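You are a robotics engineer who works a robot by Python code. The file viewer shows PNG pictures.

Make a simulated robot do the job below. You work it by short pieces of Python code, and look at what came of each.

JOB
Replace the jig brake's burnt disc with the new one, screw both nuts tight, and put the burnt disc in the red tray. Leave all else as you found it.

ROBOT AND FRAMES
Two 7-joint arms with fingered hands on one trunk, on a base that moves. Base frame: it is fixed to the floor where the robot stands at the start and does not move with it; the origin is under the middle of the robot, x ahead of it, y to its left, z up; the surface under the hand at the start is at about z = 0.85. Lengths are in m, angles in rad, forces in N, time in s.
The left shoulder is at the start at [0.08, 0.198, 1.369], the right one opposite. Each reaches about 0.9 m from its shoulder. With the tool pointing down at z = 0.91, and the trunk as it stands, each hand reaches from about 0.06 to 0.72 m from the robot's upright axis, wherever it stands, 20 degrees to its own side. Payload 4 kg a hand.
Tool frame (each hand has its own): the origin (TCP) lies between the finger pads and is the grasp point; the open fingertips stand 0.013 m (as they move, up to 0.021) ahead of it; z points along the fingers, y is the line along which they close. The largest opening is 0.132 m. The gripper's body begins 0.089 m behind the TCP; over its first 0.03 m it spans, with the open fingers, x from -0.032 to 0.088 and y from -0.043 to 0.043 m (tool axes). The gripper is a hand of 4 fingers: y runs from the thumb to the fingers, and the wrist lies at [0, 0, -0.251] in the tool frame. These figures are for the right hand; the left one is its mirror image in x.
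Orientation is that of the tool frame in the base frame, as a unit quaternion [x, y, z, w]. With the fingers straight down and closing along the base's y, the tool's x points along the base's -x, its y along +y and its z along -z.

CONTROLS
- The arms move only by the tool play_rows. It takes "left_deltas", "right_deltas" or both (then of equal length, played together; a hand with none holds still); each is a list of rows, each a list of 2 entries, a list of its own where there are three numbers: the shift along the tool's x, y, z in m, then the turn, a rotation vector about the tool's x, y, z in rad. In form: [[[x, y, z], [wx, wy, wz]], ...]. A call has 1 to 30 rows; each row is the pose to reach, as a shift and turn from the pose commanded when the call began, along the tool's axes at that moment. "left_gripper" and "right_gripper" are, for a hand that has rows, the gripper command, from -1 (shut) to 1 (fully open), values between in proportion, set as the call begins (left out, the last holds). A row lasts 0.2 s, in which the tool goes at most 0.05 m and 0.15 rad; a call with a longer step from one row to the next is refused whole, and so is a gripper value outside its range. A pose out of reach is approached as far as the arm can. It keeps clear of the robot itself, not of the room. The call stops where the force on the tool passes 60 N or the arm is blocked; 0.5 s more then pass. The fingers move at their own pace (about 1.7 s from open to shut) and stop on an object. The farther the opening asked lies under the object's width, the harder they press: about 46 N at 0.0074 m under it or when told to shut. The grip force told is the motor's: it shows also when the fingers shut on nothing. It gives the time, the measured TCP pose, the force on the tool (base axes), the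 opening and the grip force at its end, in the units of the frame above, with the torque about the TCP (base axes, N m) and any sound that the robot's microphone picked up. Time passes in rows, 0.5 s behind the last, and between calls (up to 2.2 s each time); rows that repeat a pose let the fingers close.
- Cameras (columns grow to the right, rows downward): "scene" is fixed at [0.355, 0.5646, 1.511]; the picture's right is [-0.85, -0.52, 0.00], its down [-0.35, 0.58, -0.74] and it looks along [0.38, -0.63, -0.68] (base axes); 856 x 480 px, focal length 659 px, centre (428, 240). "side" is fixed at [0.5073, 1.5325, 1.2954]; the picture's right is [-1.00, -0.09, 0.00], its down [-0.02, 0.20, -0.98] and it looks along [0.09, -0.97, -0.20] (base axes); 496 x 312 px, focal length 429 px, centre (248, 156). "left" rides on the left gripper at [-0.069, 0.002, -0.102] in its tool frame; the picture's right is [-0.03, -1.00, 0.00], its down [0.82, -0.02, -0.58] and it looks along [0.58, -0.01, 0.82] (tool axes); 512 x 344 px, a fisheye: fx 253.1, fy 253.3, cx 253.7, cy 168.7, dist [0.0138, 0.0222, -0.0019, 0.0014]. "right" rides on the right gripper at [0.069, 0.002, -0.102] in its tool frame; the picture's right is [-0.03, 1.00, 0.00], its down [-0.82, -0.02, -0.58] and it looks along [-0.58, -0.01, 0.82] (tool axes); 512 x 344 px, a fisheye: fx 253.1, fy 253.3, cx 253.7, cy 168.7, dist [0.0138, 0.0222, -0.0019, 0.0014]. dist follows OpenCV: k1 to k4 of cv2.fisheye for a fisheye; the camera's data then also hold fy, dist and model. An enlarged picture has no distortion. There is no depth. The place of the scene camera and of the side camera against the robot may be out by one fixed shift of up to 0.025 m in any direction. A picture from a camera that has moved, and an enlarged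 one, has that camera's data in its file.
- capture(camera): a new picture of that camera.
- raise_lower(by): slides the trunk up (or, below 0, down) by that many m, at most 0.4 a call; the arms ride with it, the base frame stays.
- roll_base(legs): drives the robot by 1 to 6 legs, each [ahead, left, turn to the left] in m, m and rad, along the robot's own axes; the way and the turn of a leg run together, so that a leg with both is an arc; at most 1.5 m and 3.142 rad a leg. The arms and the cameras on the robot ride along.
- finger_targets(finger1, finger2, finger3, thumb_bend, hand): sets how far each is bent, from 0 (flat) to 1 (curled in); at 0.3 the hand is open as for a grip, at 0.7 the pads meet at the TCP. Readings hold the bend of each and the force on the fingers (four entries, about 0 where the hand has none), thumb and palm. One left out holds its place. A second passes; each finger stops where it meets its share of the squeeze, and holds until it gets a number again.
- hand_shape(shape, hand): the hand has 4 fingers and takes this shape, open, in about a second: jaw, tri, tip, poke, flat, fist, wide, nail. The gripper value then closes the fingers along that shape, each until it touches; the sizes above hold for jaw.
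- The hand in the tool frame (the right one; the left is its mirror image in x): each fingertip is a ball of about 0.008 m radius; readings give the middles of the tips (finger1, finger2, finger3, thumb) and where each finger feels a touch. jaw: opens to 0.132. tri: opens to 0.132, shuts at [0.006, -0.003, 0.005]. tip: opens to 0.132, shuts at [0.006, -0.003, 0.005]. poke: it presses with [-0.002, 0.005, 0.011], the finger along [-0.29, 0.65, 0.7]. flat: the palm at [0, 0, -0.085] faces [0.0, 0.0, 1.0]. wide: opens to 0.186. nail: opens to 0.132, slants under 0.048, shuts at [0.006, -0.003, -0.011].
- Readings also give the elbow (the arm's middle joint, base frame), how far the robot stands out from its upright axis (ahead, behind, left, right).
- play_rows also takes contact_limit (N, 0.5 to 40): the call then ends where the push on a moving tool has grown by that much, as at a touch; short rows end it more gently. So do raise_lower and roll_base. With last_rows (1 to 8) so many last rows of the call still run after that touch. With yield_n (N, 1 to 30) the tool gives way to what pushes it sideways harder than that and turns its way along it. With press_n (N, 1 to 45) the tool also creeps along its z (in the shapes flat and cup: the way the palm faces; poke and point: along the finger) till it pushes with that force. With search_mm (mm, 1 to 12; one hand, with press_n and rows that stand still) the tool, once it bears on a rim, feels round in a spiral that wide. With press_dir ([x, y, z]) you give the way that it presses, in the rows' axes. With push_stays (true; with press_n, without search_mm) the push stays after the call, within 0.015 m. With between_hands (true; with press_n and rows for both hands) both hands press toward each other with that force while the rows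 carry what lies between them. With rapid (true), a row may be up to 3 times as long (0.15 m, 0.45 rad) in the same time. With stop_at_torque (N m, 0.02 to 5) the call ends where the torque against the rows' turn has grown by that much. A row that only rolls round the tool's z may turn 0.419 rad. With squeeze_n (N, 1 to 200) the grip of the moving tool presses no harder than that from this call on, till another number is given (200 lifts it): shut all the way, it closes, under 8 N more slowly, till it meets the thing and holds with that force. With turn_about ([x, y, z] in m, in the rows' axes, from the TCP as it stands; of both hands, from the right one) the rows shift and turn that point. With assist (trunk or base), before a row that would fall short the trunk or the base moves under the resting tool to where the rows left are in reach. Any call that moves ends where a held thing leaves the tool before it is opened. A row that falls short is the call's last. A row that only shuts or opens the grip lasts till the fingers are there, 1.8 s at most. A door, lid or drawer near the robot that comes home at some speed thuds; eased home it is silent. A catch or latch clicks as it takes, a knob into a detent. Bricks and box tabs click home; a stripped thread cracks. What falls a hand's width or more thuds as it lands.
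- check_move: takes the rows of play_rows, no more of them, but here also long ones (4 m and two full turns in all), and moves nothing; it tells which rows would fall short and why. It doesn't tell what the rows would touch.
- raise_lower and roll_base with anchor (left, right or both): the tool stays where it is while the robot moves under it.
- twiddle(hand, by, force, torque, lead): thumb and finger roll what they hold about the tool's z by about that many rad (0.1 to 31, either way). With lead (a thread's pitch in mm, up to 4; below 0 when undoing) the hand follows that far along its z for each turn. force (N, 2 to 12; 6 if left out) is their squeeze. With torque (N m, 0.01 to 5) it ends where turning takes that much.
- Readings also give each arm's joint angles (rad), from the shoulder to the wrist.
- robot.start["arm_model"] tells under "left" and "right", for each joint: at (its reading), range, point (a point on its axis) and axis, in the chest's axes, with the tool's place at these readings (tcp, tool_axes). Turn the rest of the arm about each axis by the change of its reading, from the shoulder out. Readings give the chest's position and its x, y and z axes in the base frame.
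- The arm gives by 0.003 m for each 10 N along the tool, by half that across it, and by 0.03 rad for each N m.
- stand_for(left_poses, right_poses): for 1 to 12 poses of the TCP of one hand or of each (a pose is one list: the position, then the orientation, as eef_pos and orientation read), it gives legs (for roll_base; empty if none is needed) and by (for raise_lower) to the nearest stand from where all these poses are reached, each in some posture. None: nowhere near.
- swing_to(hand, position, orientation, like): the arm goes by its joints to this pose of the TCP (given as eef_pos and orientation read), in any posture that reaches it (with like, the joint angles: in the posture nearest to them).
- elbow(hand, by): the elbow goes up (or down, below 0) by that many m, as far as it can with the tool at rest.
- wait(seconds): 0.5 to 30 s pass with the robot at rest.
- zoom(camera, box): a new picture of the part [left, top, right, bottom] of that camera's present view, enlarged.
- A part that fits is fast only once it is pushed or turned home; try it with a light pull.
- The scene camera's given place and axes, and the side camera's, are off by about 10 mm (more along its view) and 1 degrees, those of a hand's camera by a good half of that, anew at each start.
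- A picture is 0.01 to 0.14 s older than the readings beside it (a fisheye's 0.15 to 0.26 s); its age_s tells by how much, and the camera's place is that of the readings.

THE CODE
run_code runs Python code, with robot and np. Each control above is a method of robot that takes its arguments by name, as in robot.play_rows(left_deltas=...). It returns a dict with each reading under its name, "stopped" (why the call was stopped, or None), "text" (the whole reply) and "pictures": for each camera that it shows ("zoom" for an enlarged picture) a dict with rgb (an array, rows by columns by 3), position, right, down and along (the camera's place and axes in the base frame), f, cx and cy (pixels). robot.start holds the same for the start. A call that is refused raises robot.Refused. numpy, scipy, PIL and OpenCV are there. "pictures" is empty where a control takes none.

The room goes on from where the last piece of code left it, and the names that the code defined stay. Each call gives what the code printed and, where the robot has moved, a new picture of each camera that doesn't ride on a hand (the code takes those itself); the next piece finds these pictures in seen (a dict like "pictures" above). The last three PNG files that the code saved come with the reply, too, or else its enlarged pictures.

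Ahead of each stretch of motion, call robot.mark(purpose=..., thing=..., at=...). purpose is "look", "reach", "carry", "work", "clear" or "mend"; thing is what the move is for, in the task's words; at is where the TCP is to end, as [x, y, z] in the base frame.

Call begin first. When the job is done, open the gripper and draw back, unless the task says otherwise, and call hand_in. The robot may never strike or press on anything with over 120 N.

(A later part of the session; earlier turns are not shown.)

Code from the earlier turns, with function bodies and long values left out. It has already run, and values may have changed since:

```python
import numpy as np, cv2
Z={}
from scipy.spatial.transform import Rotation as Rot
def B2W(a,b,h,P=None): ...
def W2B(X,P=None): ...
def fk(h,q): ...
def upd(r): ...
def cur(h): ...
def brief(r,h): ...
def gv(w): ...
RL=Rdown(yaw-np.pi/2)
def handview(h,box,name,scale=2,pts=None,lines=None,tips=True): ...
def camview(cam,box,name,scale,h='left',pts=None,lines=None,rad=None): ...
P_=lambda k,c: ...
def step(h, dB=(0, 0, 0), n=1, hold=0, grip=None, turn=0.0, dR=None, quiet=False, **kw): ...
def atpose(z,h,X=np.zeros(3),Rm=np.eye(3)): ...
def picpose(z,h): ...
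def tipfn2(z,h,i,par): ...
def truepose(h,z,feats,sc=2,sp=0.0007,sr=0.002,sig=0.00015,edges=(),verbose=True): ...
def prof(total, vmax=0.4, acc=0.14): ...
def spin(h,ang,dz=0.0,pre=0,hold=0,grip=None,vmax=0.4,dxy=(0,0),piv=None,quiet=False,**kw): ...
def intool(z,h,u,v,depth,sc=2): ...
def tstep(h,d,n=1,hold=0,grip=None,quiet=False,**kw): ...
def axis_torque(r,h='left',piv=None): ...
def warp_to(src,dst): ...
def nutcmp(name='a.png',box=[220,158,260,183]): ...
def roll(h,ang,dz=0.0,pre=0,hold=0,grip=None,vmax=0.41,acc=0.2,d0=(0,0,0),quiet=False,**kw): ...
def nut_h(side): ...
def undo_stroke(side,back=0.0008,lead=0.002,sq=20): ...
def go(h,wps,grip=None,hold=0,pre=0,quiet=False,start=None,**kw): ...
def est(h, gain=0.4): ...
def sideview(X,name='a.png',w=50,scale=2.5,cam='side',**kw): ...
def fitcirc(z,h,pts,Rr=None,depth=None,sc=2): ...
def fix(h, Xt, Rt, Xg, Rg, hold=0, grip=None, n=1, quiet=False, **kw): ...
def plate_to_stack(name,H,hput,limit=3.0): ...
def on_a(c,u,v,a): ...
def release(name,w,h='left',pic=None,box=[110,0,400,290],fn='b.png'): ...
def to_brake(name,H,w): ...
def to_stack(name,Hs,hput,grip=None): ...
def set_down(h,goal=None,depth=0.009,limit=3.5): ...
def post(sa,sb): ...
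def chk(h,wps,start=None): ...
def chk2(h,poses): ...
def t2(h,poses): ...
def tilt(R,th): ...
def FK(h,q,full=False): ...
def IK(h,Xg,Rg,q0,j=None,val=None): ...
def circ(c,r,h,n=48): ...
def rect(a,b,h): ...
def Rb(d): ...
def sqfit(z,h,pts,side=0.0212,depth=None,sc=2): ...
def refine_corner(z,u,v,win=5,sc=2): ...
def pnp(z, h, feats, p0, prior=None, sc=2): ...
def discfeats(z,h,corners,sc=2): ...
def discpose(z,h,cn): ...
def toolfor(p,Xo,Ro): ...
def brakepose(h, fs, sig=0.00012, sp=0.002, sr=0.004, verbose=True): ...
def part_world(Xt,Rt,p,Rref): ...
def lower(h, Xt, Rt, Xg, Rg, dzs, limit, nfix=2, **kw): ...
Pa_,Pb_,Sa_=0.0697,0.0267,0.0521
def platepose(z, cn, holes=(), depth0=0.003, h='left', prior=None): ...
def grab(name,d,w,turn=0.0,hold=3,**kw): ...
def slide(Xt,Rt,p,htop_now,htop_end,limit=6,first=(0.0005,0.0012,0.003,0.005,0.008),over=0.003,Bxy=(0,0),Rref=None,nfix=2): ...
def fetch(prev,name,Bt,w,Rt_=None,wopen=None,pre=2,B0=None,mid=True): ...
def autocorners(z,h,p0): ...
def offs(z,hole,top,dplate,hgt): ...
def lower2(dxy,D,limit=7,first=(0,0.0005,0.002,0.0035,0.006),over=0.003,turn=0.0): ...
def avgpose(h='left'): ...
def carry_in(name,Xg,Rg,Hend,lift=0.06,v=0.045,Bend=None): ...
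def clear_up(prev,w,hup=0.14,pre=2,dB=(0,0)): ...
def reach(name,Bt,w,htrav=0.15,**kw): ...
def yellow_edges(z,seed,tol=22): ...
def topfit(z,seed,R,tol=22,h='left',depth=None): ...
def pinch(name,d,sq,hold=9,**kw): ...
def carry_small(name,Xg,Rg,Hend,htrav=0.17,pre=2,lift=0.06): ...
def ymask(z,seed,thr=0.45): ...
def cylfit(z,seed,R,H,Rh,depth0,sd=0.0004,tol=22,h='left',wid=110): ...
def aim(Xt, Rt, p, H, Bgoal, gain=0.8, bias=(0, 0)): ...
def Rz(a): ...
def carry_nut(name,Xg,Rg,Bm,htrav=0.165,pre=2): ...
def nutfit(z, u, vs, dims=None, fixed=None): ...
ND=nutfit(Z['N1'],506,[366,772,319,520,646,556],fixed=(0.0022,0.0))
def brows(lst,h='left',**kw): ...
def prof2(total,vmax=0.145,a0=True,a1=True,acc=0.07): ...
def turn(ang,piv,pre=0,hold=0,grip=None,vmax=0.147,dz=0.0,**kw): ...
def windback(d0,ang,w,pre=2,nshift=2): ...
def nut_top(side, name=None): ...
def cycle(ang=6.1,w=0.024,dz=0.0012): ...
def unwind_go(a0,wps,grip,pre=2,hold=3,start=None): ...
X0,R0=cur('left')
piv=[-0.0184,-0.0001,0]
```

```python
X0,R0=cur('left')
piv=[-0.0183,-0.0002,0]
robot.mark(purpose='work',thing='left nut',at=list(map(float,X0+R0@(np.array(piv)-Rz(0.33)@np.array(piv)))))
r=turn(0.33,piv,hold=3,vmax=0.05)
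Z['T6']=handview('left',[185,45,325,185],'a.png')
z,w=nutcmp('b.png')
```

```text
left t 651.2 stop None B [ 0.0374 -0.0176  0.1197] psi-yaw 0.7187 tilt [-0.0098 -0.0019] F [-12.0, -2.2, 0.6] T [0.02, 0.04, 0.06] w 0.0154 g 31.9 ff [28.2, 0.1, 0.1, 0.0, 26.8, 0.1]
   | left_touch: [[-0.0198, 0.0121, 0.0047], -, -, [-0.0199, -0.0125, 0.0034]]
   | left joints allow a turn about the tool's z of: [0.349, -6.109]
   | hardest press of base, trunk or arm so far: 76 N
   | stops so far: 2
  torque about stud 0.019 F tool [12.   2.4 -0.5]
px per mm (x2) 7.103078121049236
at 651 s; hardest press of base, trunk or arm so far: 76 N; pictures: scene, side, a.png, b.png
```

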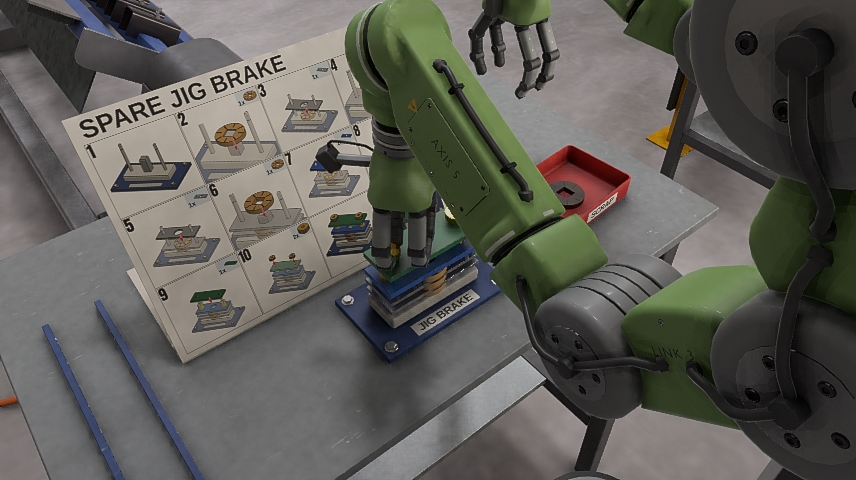

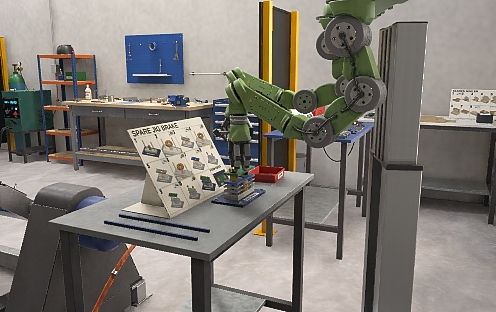

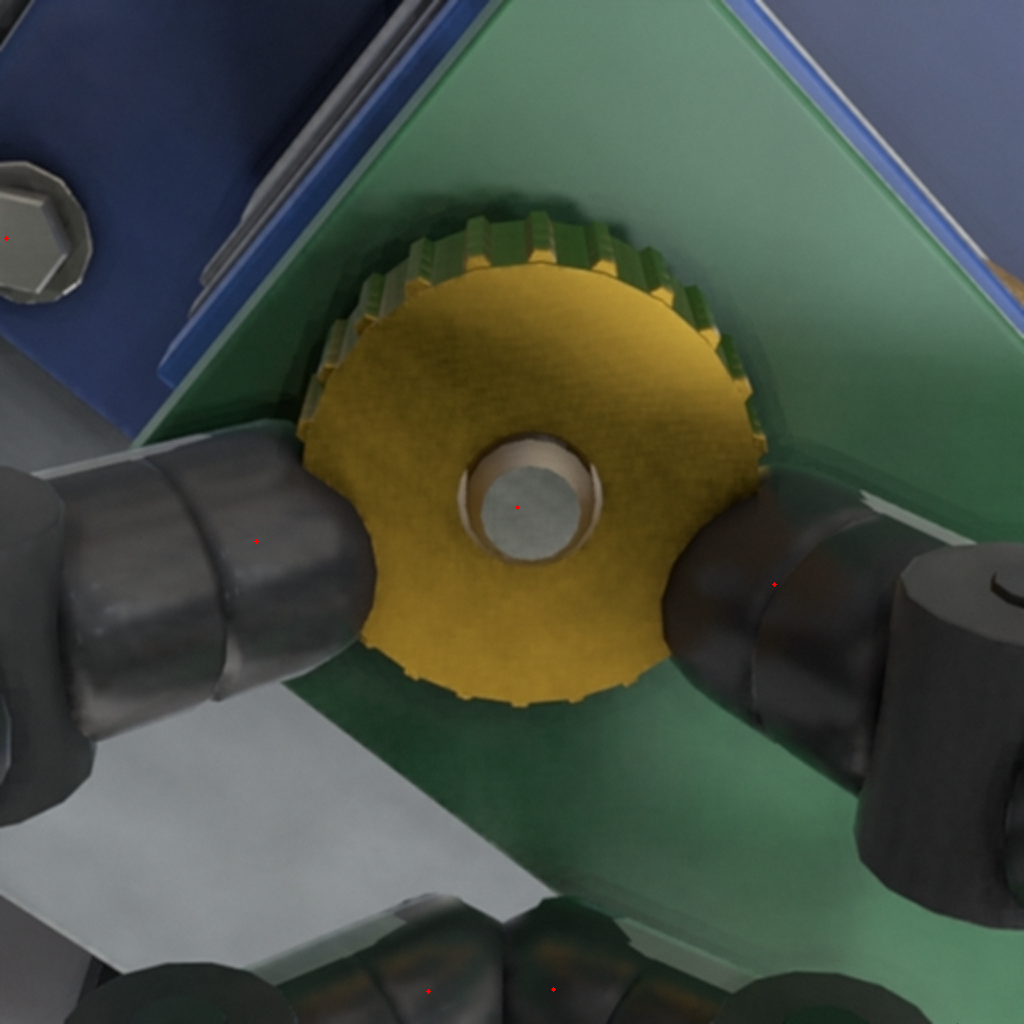

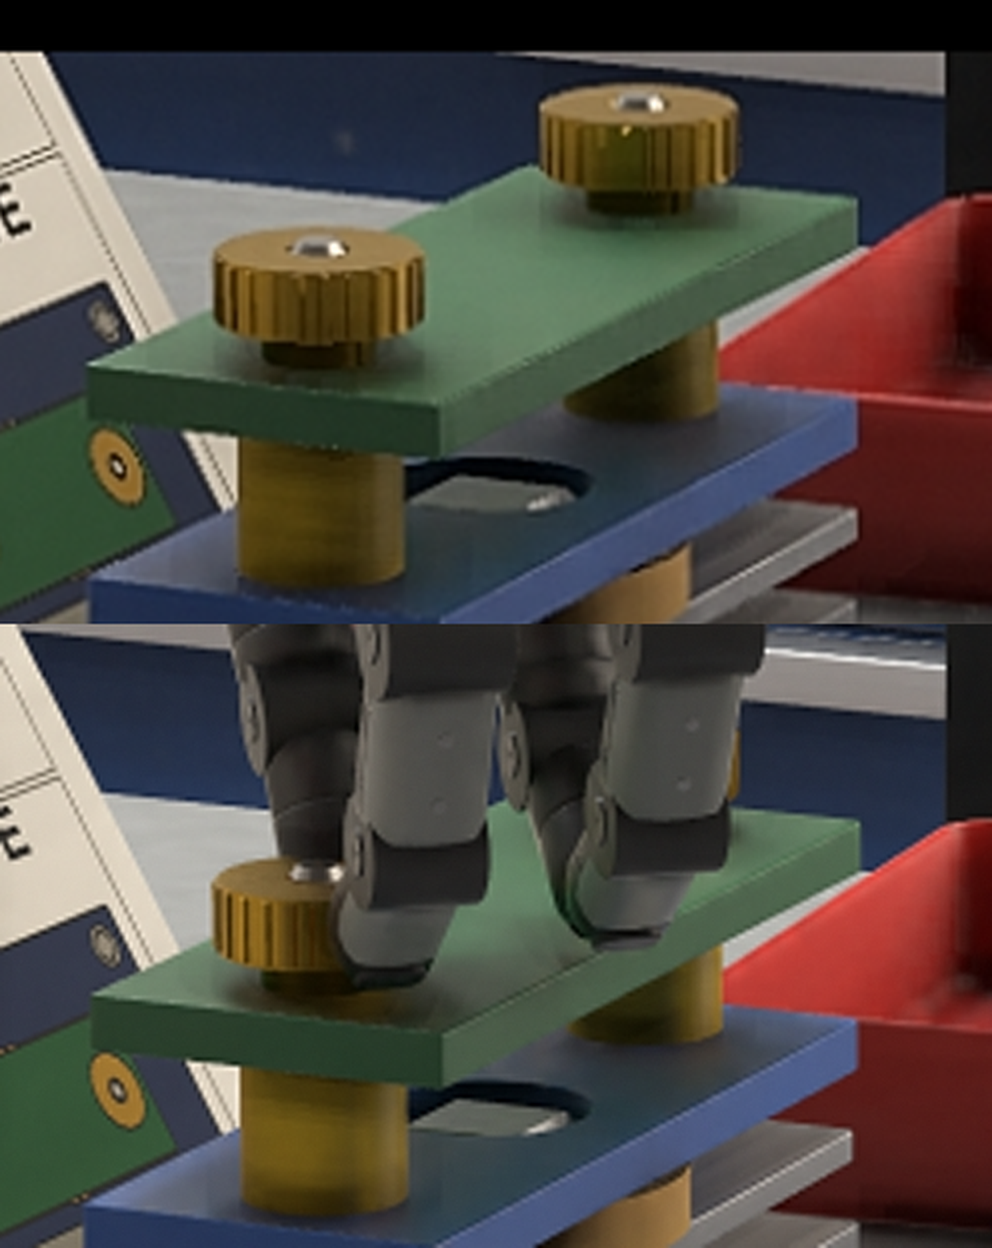

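```python
X0,R0=cur('left')
robot.mark(purpose='clear',thing='left nut',at=list(map(float,X0+np.array([0,0,0.023]))))
rs=[[[0,0,0],[0,0,0]]]*2+[[[0,0,-0.004],[0,0,0]],[[0,0,-0.011],[0,0,-0.05]],[[0,0,-0.018],[0,0,-0.16]],[[0,0,-0.023],[0,0,-0.3]]]
r=upd(robot.play_rows(left_deltas=rs,left_gripper=gv(0.044))); brief(r,'left')
X0,R0=avgpose(); print(W2B(X0))
z,w=nutcmp('b.png')
```

```text
left t 654.5 stop None B [ 0.0398 -0.0114  0.145 ] psi-yaw 1.0193 tilt [-0.0063 -0.0001] F [-0.1, -0.7, 0.2] T [0.01, -0.01, 0.0] w 0.0433 g 0.1 ff [0.0, 0.0, 0.0, 0.1, 0.1, 0.0]
   | left joints allow a turn about the tool's z of: [0.524, -5.76]
   | hardest press of base, trunk or arm so far: 76 N
   | stops so far: 2
[ 0.0401 -0.0129  0.1442]
px per mm (x2) 7.103078121049236
at 655 s; hardest press of base, trunk or arm so far: 76 N; pictures: scene, side, b.png
```

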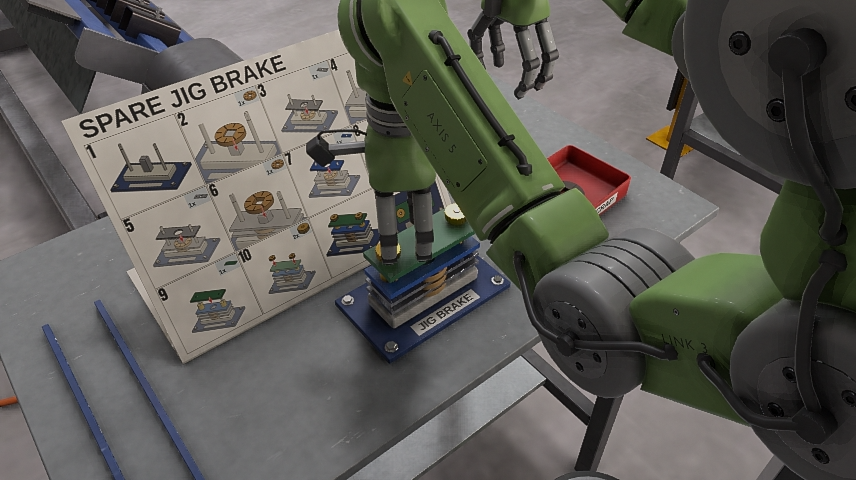

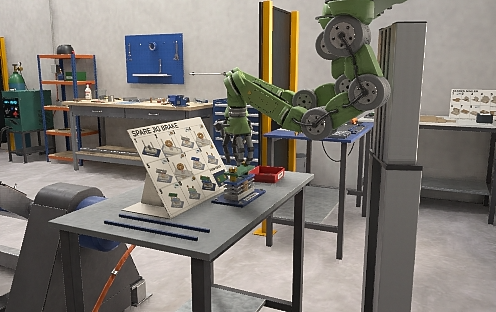

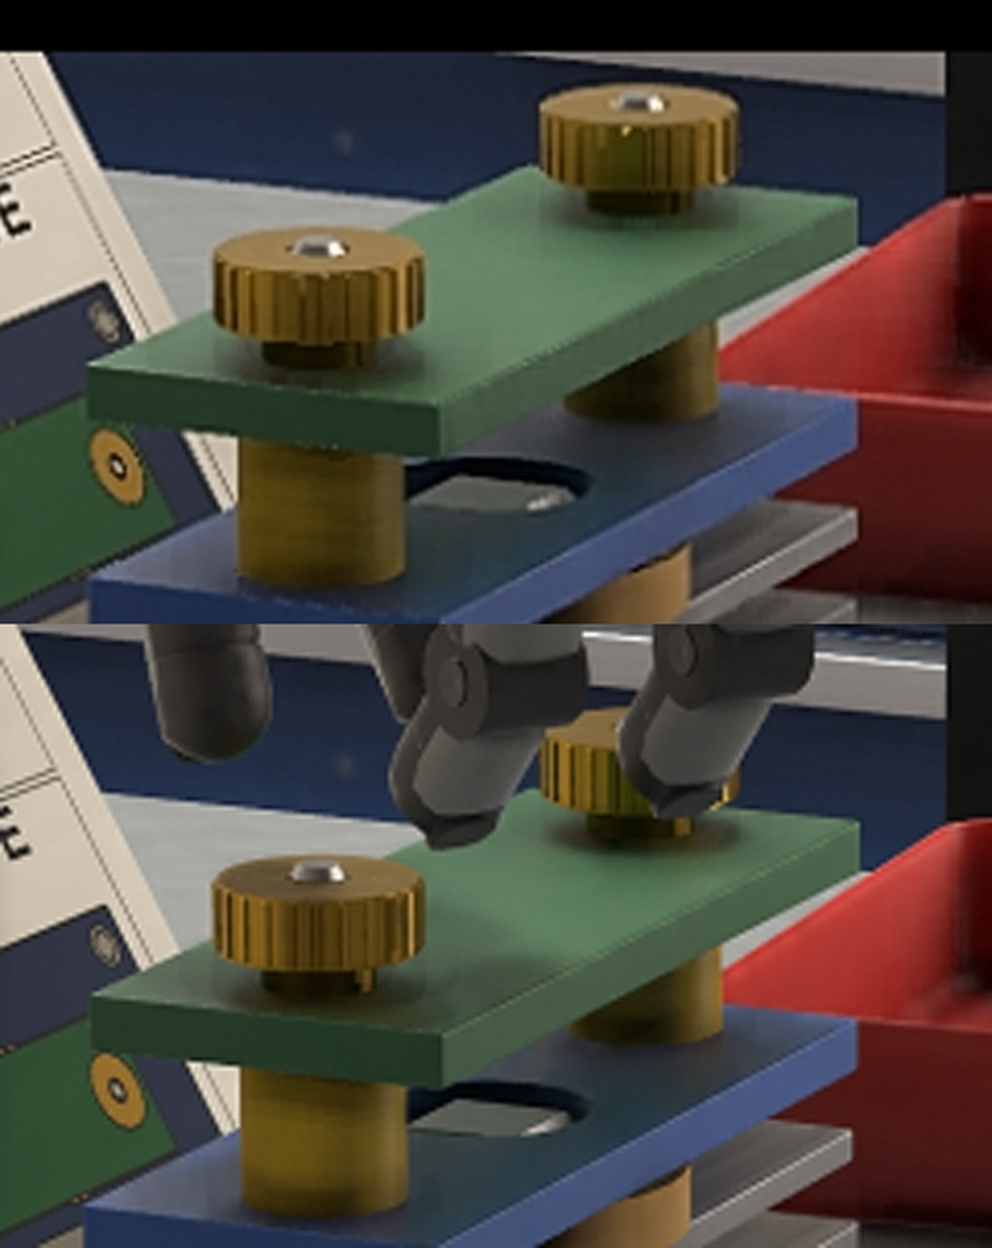

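```python
Re=RL@Rz(-1.0); Xe=B2W(-0.0516,0.0003,0.1208)+Re@np.array([0.018,0,0]); print(W2B(Xe))
w=Rot.from_matrix(Re.T@R0).as_rotvec(); th0=w[2]%(2*np.pi); print(th0)
Rres=Rot.from_matrix((Re@Rz(th0)).T@R0).as_rotvec(); print(Rres)
inc=np.array([0.17,0.32]+[0.41]*9+[0.32,0.17,0.06,0,0]); inc=inc/inc.sum()*th0; print(inc.max())
n=len(inc); th=th0-np.cumsum(inc)
s=np.clip((np.arange(n)+1)/13,0,1); s=s*s*(3-2*s)
B0=W2B(X0); Be=W2B(Xe)
hs=[0.147,0.149]+[0.15]*8+[0.148,0.144,0.137,0.129,0.123,Be[2]]
rs=[]; last=0
for i in range(n):
    X=B2W(B0[0]+s[i]*(Be[0]-B0[0]),B0[1]+s[i]*(Be[1]-B0[1]),hs[i]); Rm=Re@Rz(th[i])@Rot.from_rotvec(Rres*(1-s[i])).as_matrix()
    w=Rot.from_matrix(R0.T@Rm).as_rotvec(); t_=np.linalg.norm(w)
    w=min([w+k*2*np.pi*w/t_ for k in (-1,0,1)],key=lambda c:abs(c[2]-last)); last=w[2]
    rs.append([list(map(float,R0.T@(X-X0))),list(map(float,w))])
rs+=[rs[-1]]*3
print(np.array([r_[0]+r_[1] for r_ in rs]).round(4))
print(robot.check_move(left_deltas=rs)['text'])
```

```text
[-0.0419 -0.0148  0.1208]
4.693169939380743
[-0.004   0.0043 -0.    ]
0.4068075423141871
[[ 0.0012 -0.0007 -0.0028  0.0008  0.0006 -0.1687]
 [ 0.0045 -0.0026 -0.0048  0.0023  0.0016 -0.4862]
 [ 0.0096 -0.0056 -0.0058  0.0041  0.0028 -0.893 ]
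 [ 0.016  -0.0093 -0.0058  0.0057  0.0038 -1.2998]
 [ 0.0234 -0.0136 -0.0057  0.0071  0.0046 -1.7066]
 [ 0.0314 -0.0182 -0.0057  0.0081  0.0054 -2.1134]
 [ 0.0395 -0.023  -0.0057  0.0087  0.0063 -2.5202]
 [ 0.0475 -0.0276 -0.0057  0.0087  0.0073 -2.927 ]
 [ 0.0549 -0.032  -0.0057  0.0082  0.0086 -3.3338]
 [ 0.0613 -0.0357 -0.0057  0.0071  0.0106 -3.7406]
 [ 0.0664 -0.0387 -0.0037  0.0052  0.0133 -4.1474]
 [ 0.0697 -0.0406  0.0003  0.0029  0.0163 -4.4649]
 [ 0.0708 -0.0413  0.0073  0.0014  0.0184 -4.6336]
 [ 0.0708 -0.0414  0.0153  0.0009  0.0192 -4.6931]
 [ 0.0708 -0.0414  0.0213  0.0009  0.0192 -4.6931]
 [ 0.0708 -0.0414  0.0235  0.0009  0.0192 -4.6931]
 [ 0.0708 -0.0414  0.0235  0.0009  0.0192 -4.6931]
 [ 0.0708 -0.0414  0.0235  0.0009  0.0192 -4.6931]
 [ 0.0708 -0.0414  0.0235  0.0009  0.0192 -4.6931]]
every row is in reach
left fingertips at the last pose, as now bent (base frame): [[0.671, 0.039, 0.966], [0.648, 0.067, 0.965], [0.601, 0.031, 0.965], [0.623, 0.003, 0.965]]
at 655 s; hardest press of base, trunk or arm so far: 76 N; pictures: scene, side
```

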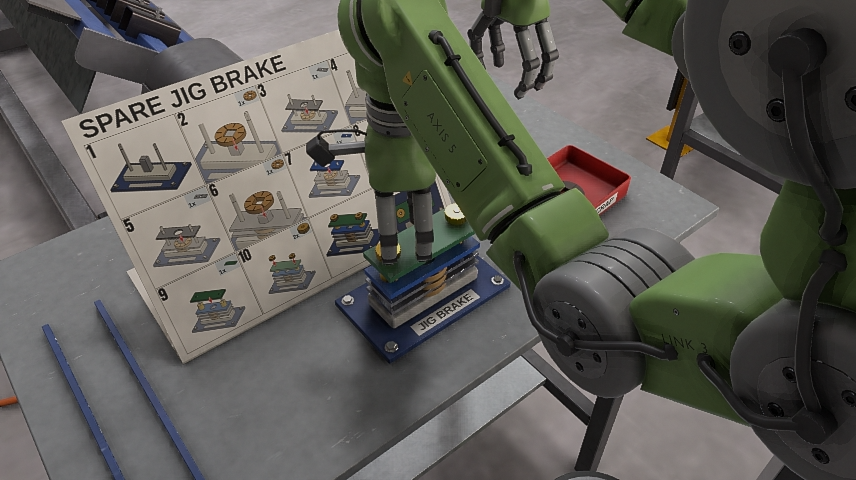

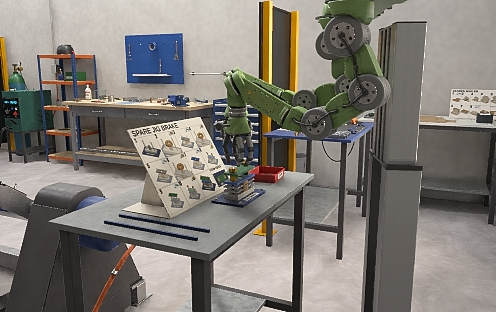

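```python
robot.mark(purpose='reach',thing='right nut',at=list(map(float,Xe)))
r=upd(robot.play_rows(left_deltas=rs,left_gripper=gv(0.044),rapid=True)); brief(r,'left')
Z['U0']=handview('left',[185,45,325,185],'a.png')
Z['U0s']=sideview(B2W(-Sa_,0,0.12),'b.png',w=30,scale=2.2)
```

```text
left t 658.5 stop None B [-0.0421 -0.015   0.1207] psi-yaw -0.5726 tilt [ 0.     -0.0045] F [-0.4, 0.1, -0.3] T [-0.01, 0.02, 0.0] w 0.0434 g 0.0 ff [0.0, 0.0, 0.0, 0.0, 0.1, 0.1]
   | left joints allow a turn about the tool's z of: [5.585, -0.873]
   | hardest press of base, trunk or arm so far: 76 N
   | stops so far: 2
at 659 s; hardest press of base, trunk or arm so far: 76 N; pictures: scene, side, a.png, b.png
```

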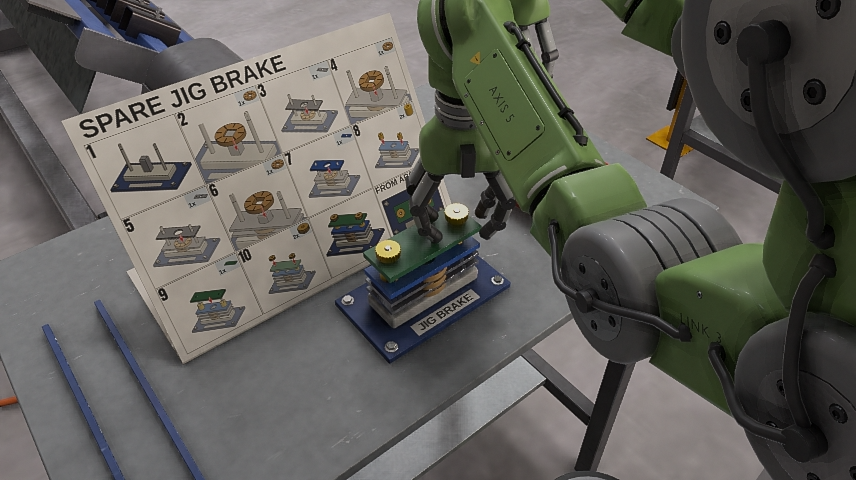

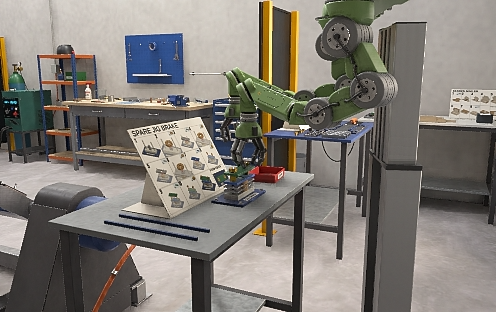

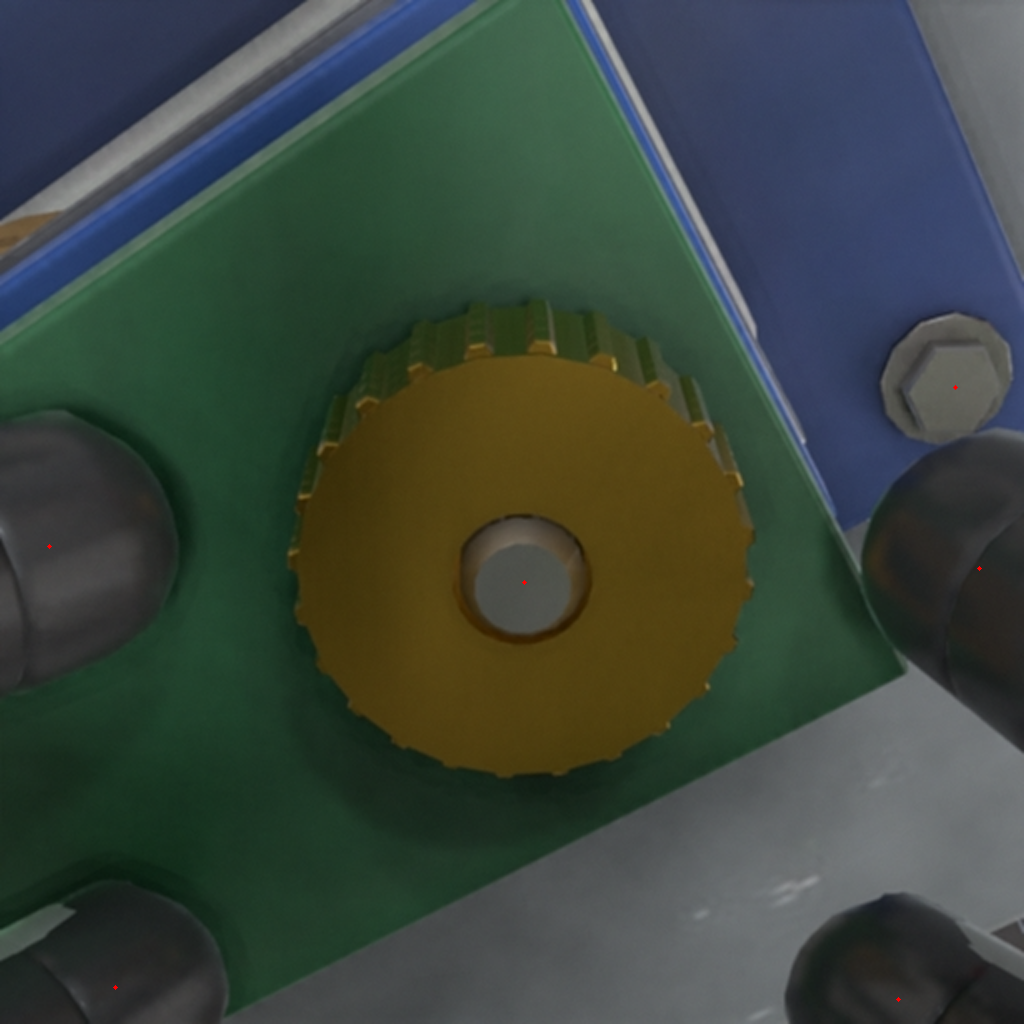

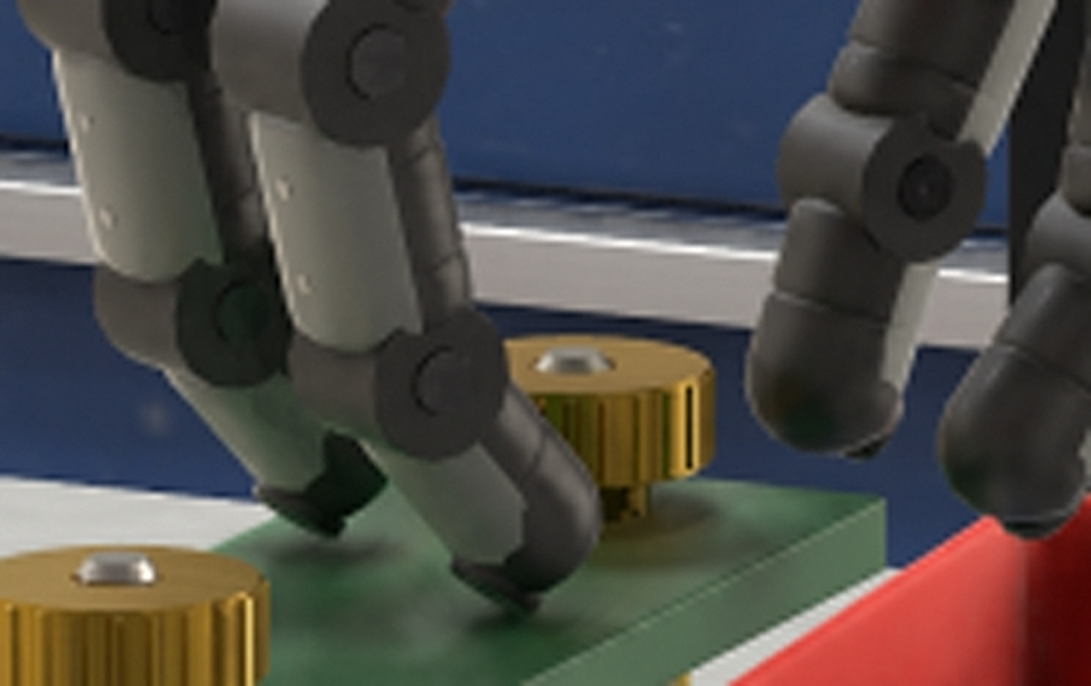

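```python
p=nutfit(Z['U0'],523,[355,772,306,513,643,None],ND)
T=intool(Z['U0'],'left',523,578,p[1]); print(T)
d=(float(T[0]+0.0181),float(T[1]-0.0001),float(np.clip(p[1]-0.0011,-0.001,0.001))); print(d)
r=pinch('right nut',d,10,hold=6)
Z['U1']=handview('left',[185,45,325,185],'a.png')
axis_torque(r)
```

```text
nut [-0.0185 -0.0004 -0.007 ] [-0.3 -0.1  0.   0.4 -0.2]
[-0.0186  0.0001 -0.0004]
(-0.0005121642100518776, 3.321775914825785e-05, -0.001)
left t 660.4 stop None B [-0.0435 -0.0144  0.1213] psi-yaw -0.5735 tilt [ 0.     -0.0045] F [-1.1, -1.1, -0.4] T [0.0, 0.02, -0.04] w 0.0133 g 10.0 ff [6.1, 0.0, 0.1, 0.0, 6.7, 0.1]
   | left_touch: [[-0.0169, 0.0138, 0.0052], -, -, [-0.0192, -0.0129, 0.0061]]
   | left joints allow a turn about the tool's z of: [5.585, -0.873]
   | hardest press of base, trunk or arm so far: 76 N
   | stops so far: 2
  torque about stud -0.012 F tool [-0.2 -1.5  0.4]
at 660 s; hardest press of base, trunk or arm so far: 76 N; pictures: scene, side, a.png
```

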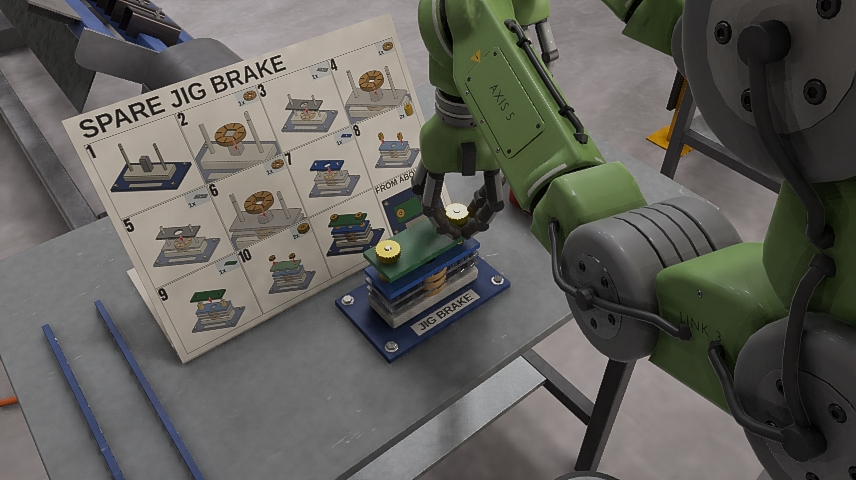

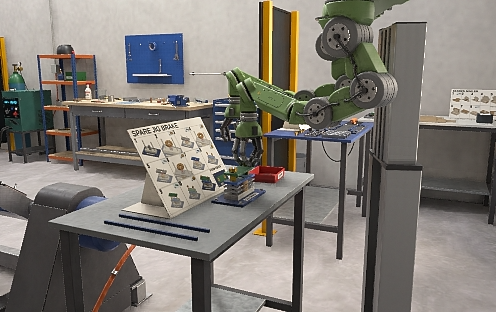

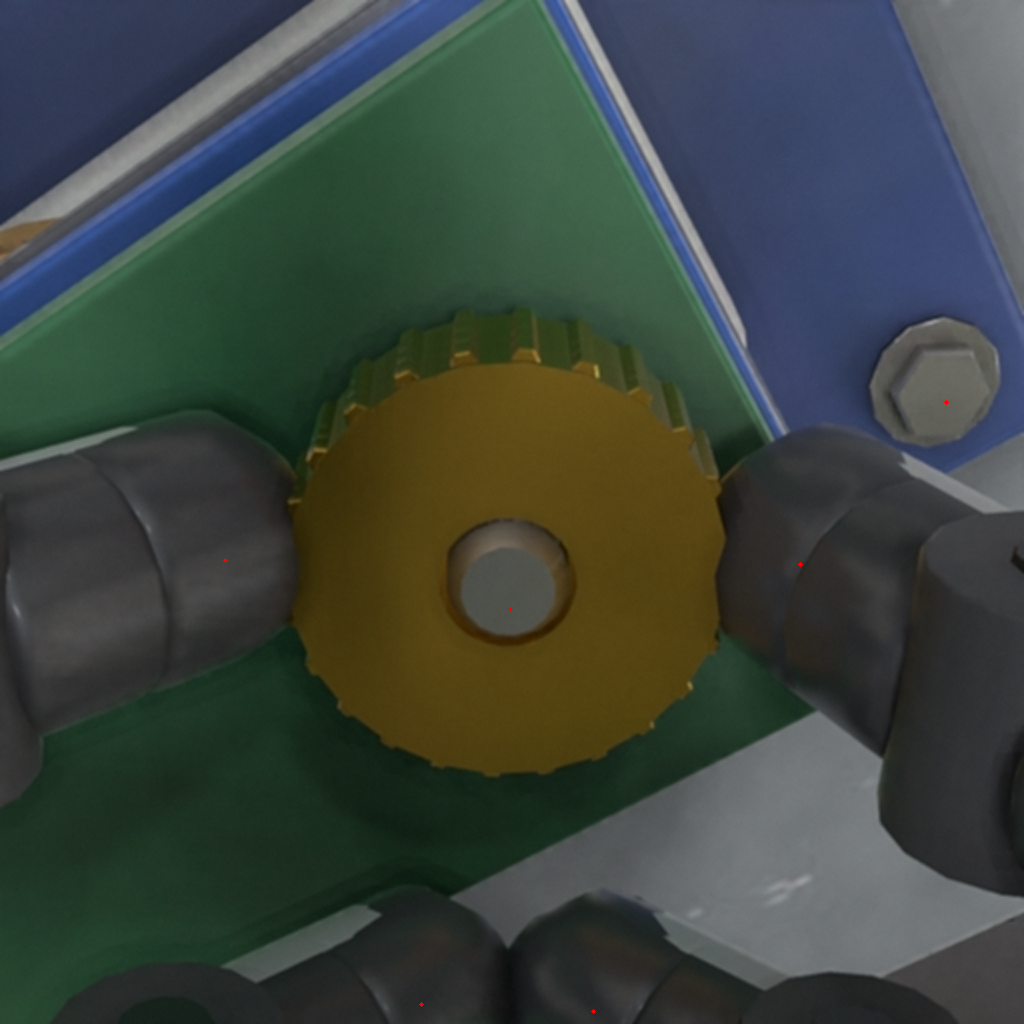

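```python
T=intool(Z['U1'],'left',508,582,0.0007); print(T)
X0,R0=cur('left')
piv=[float(T[0]),float(T[1]-0.0003),0]
robot.mark(purpose='work',thing='right nut',at=list(map(float,X0+R0@(np.array(piv)-Rz(2.0)@np.array(piv)))))
print(len(prof2(2.2,0.09)))
r=turn(2.2,piv,pre=2,hold=2,grip=-1,vmax=0.09,dz=0.0003,squeeze_n=32,stop_at_torque=0.38)
Z['U2']=handview('left',[185,45,325,185],'a.png')
z,w=nutcmp('b.png')
```

```text
[-0.0178  0.001   0.0007]
26
left t 669.7 stop stopped in row 27 (left hand): the torque grew by the amount asked; the commanded pose is now the measured one B [-0.043   0.0147  0.1205] psi-yaw -2.6331 tilt [ 0.0043 -0.0036] F [-0.2, 2.1, 0.1] T [0.03, -0.03, 0.32] w 0.0137 g 31.9 ff [32.2, 0.0, 0.0, 0.1, 34.0, 0.0]
   | left_touch: [[-0.0189, 0.0137, 0.0048], -, -, [-0.0176, -0.0121, 0.0052]]
   | left joints allow a turn about the tool's z of: [3.491, -2.967]
   | hardest press of base, trunk or arm so far: 76 N
   | stops so far: 2
   | stopped in row 27 (left hand): the torque grew by the amount asked; the commanded pose is now the measured one
  torque about stud 0.357 F tool [ 0.2 -2.1 -0.1]
px per mm (x2) 7.103078121049236
at 670 s; hardest press of base, trunk or arm so far: 76 N; pictures: scene, side, a.png, b.png
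```

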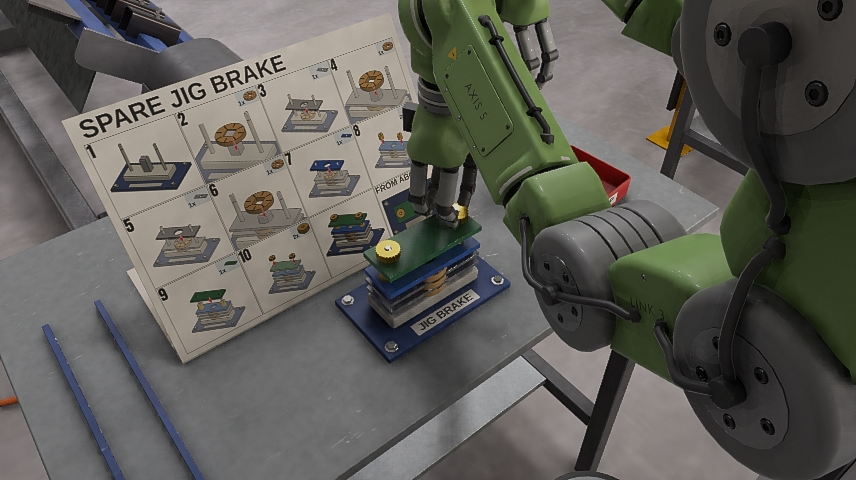

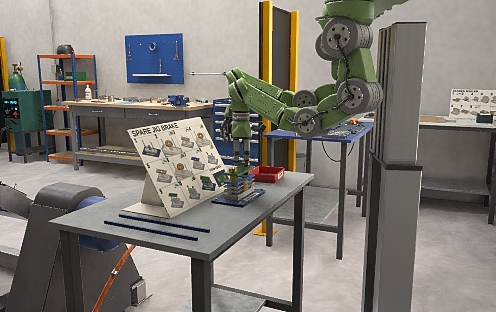

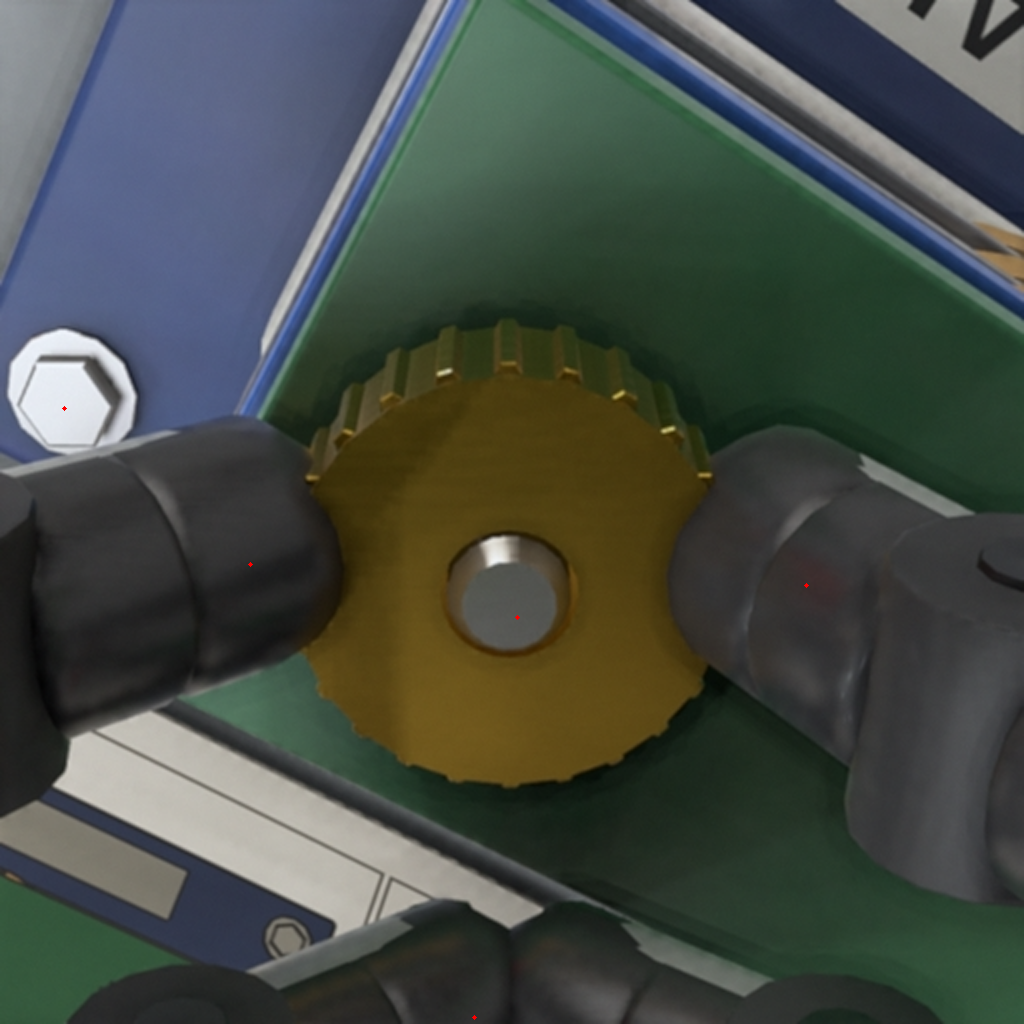

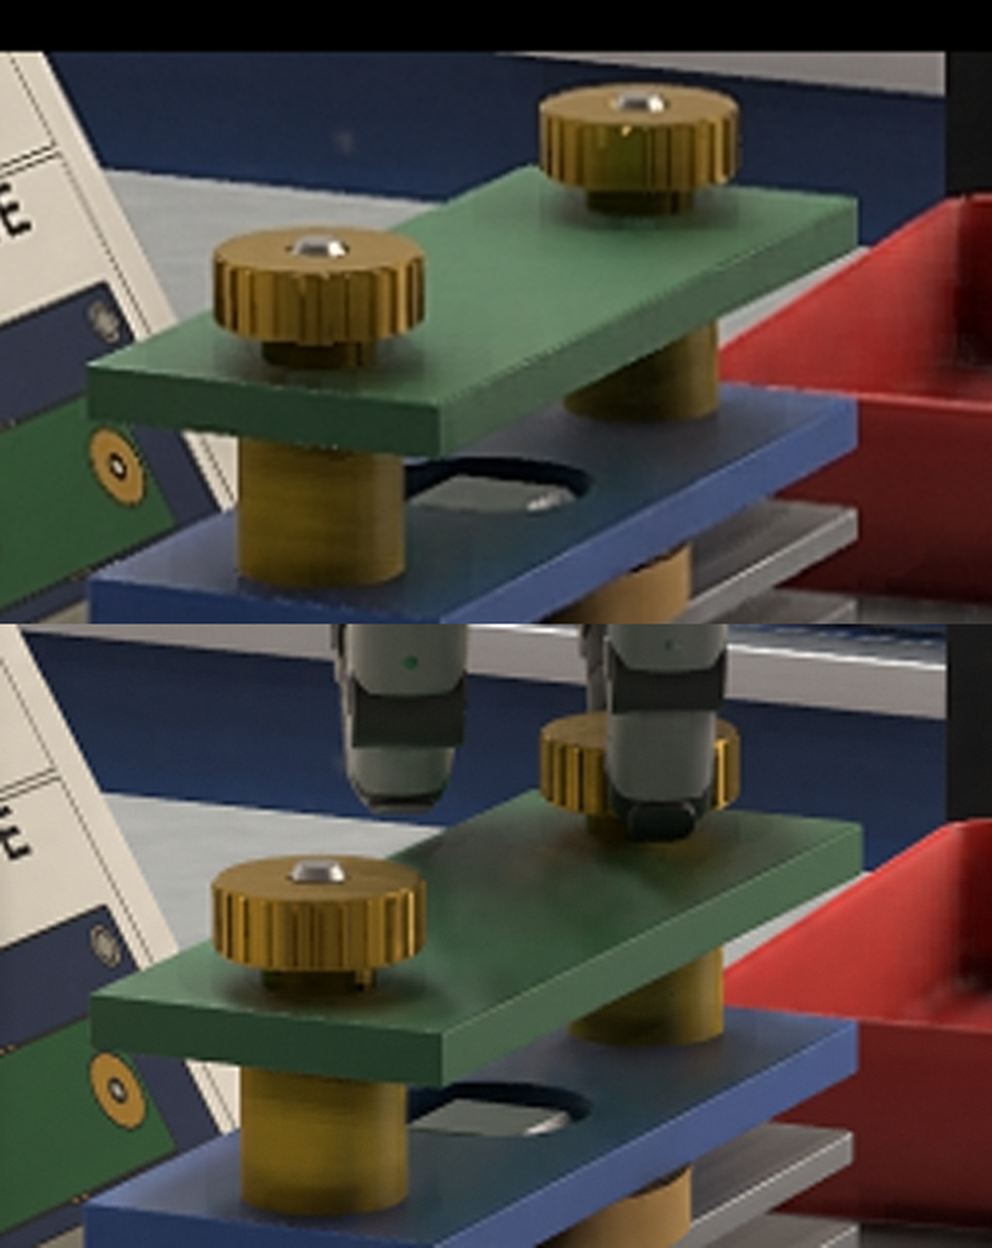

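```python
T=intool(Z['U2'],'left',510,594,0.0009); print(T)
X0,R0=cur('left')
piv=[float(T[0]),float(T[1]-0.0002),0]
robot.mark(purpose='work',thing='right nut',at=list(map(float,X0+R0@(np.array(piv)-Rz(0.25)@np.array(piv)))))
r=turn(0.25,piv,hold=3,vmax=0.05)
Z['U3']=handview('left',[185,45,325,185],'a.png')
z,w=nutcmp('b.png')
```

```text
[-0.0169  0.0009  0.0009]
left t 671.8 stop None B [-0.0474  0.0172  0.1201] psi-yaw 3.4019 tilt [-0.0022 -0.0059] F [-0.3, 1.8, 1.2] T [0.0, 0.0, 0.42] w 0.0137 g 32.5 ff [33.6, 0.0, 0.1, 0.1, 35.1, 0.0]
   | left_touch: [[-0.0185, 0.0145, 0.0054], -, -, [-0.0181, -0.0118, 0.0044]]
   | left joints allow a turn about the tool's z of: [3.142, -3.316]
   | hardest press of base, trunk or arm so far: 76 N
   | stops so far: 2
  torque about stud 0.45 F tool [-0.4 -1.8 -1.2]
px per mm (x2) 7.103078121049236
at 672 s; hardest press of base, trunk or arm so far: 76 N; pictures: scene, side, a.png, b.png
```

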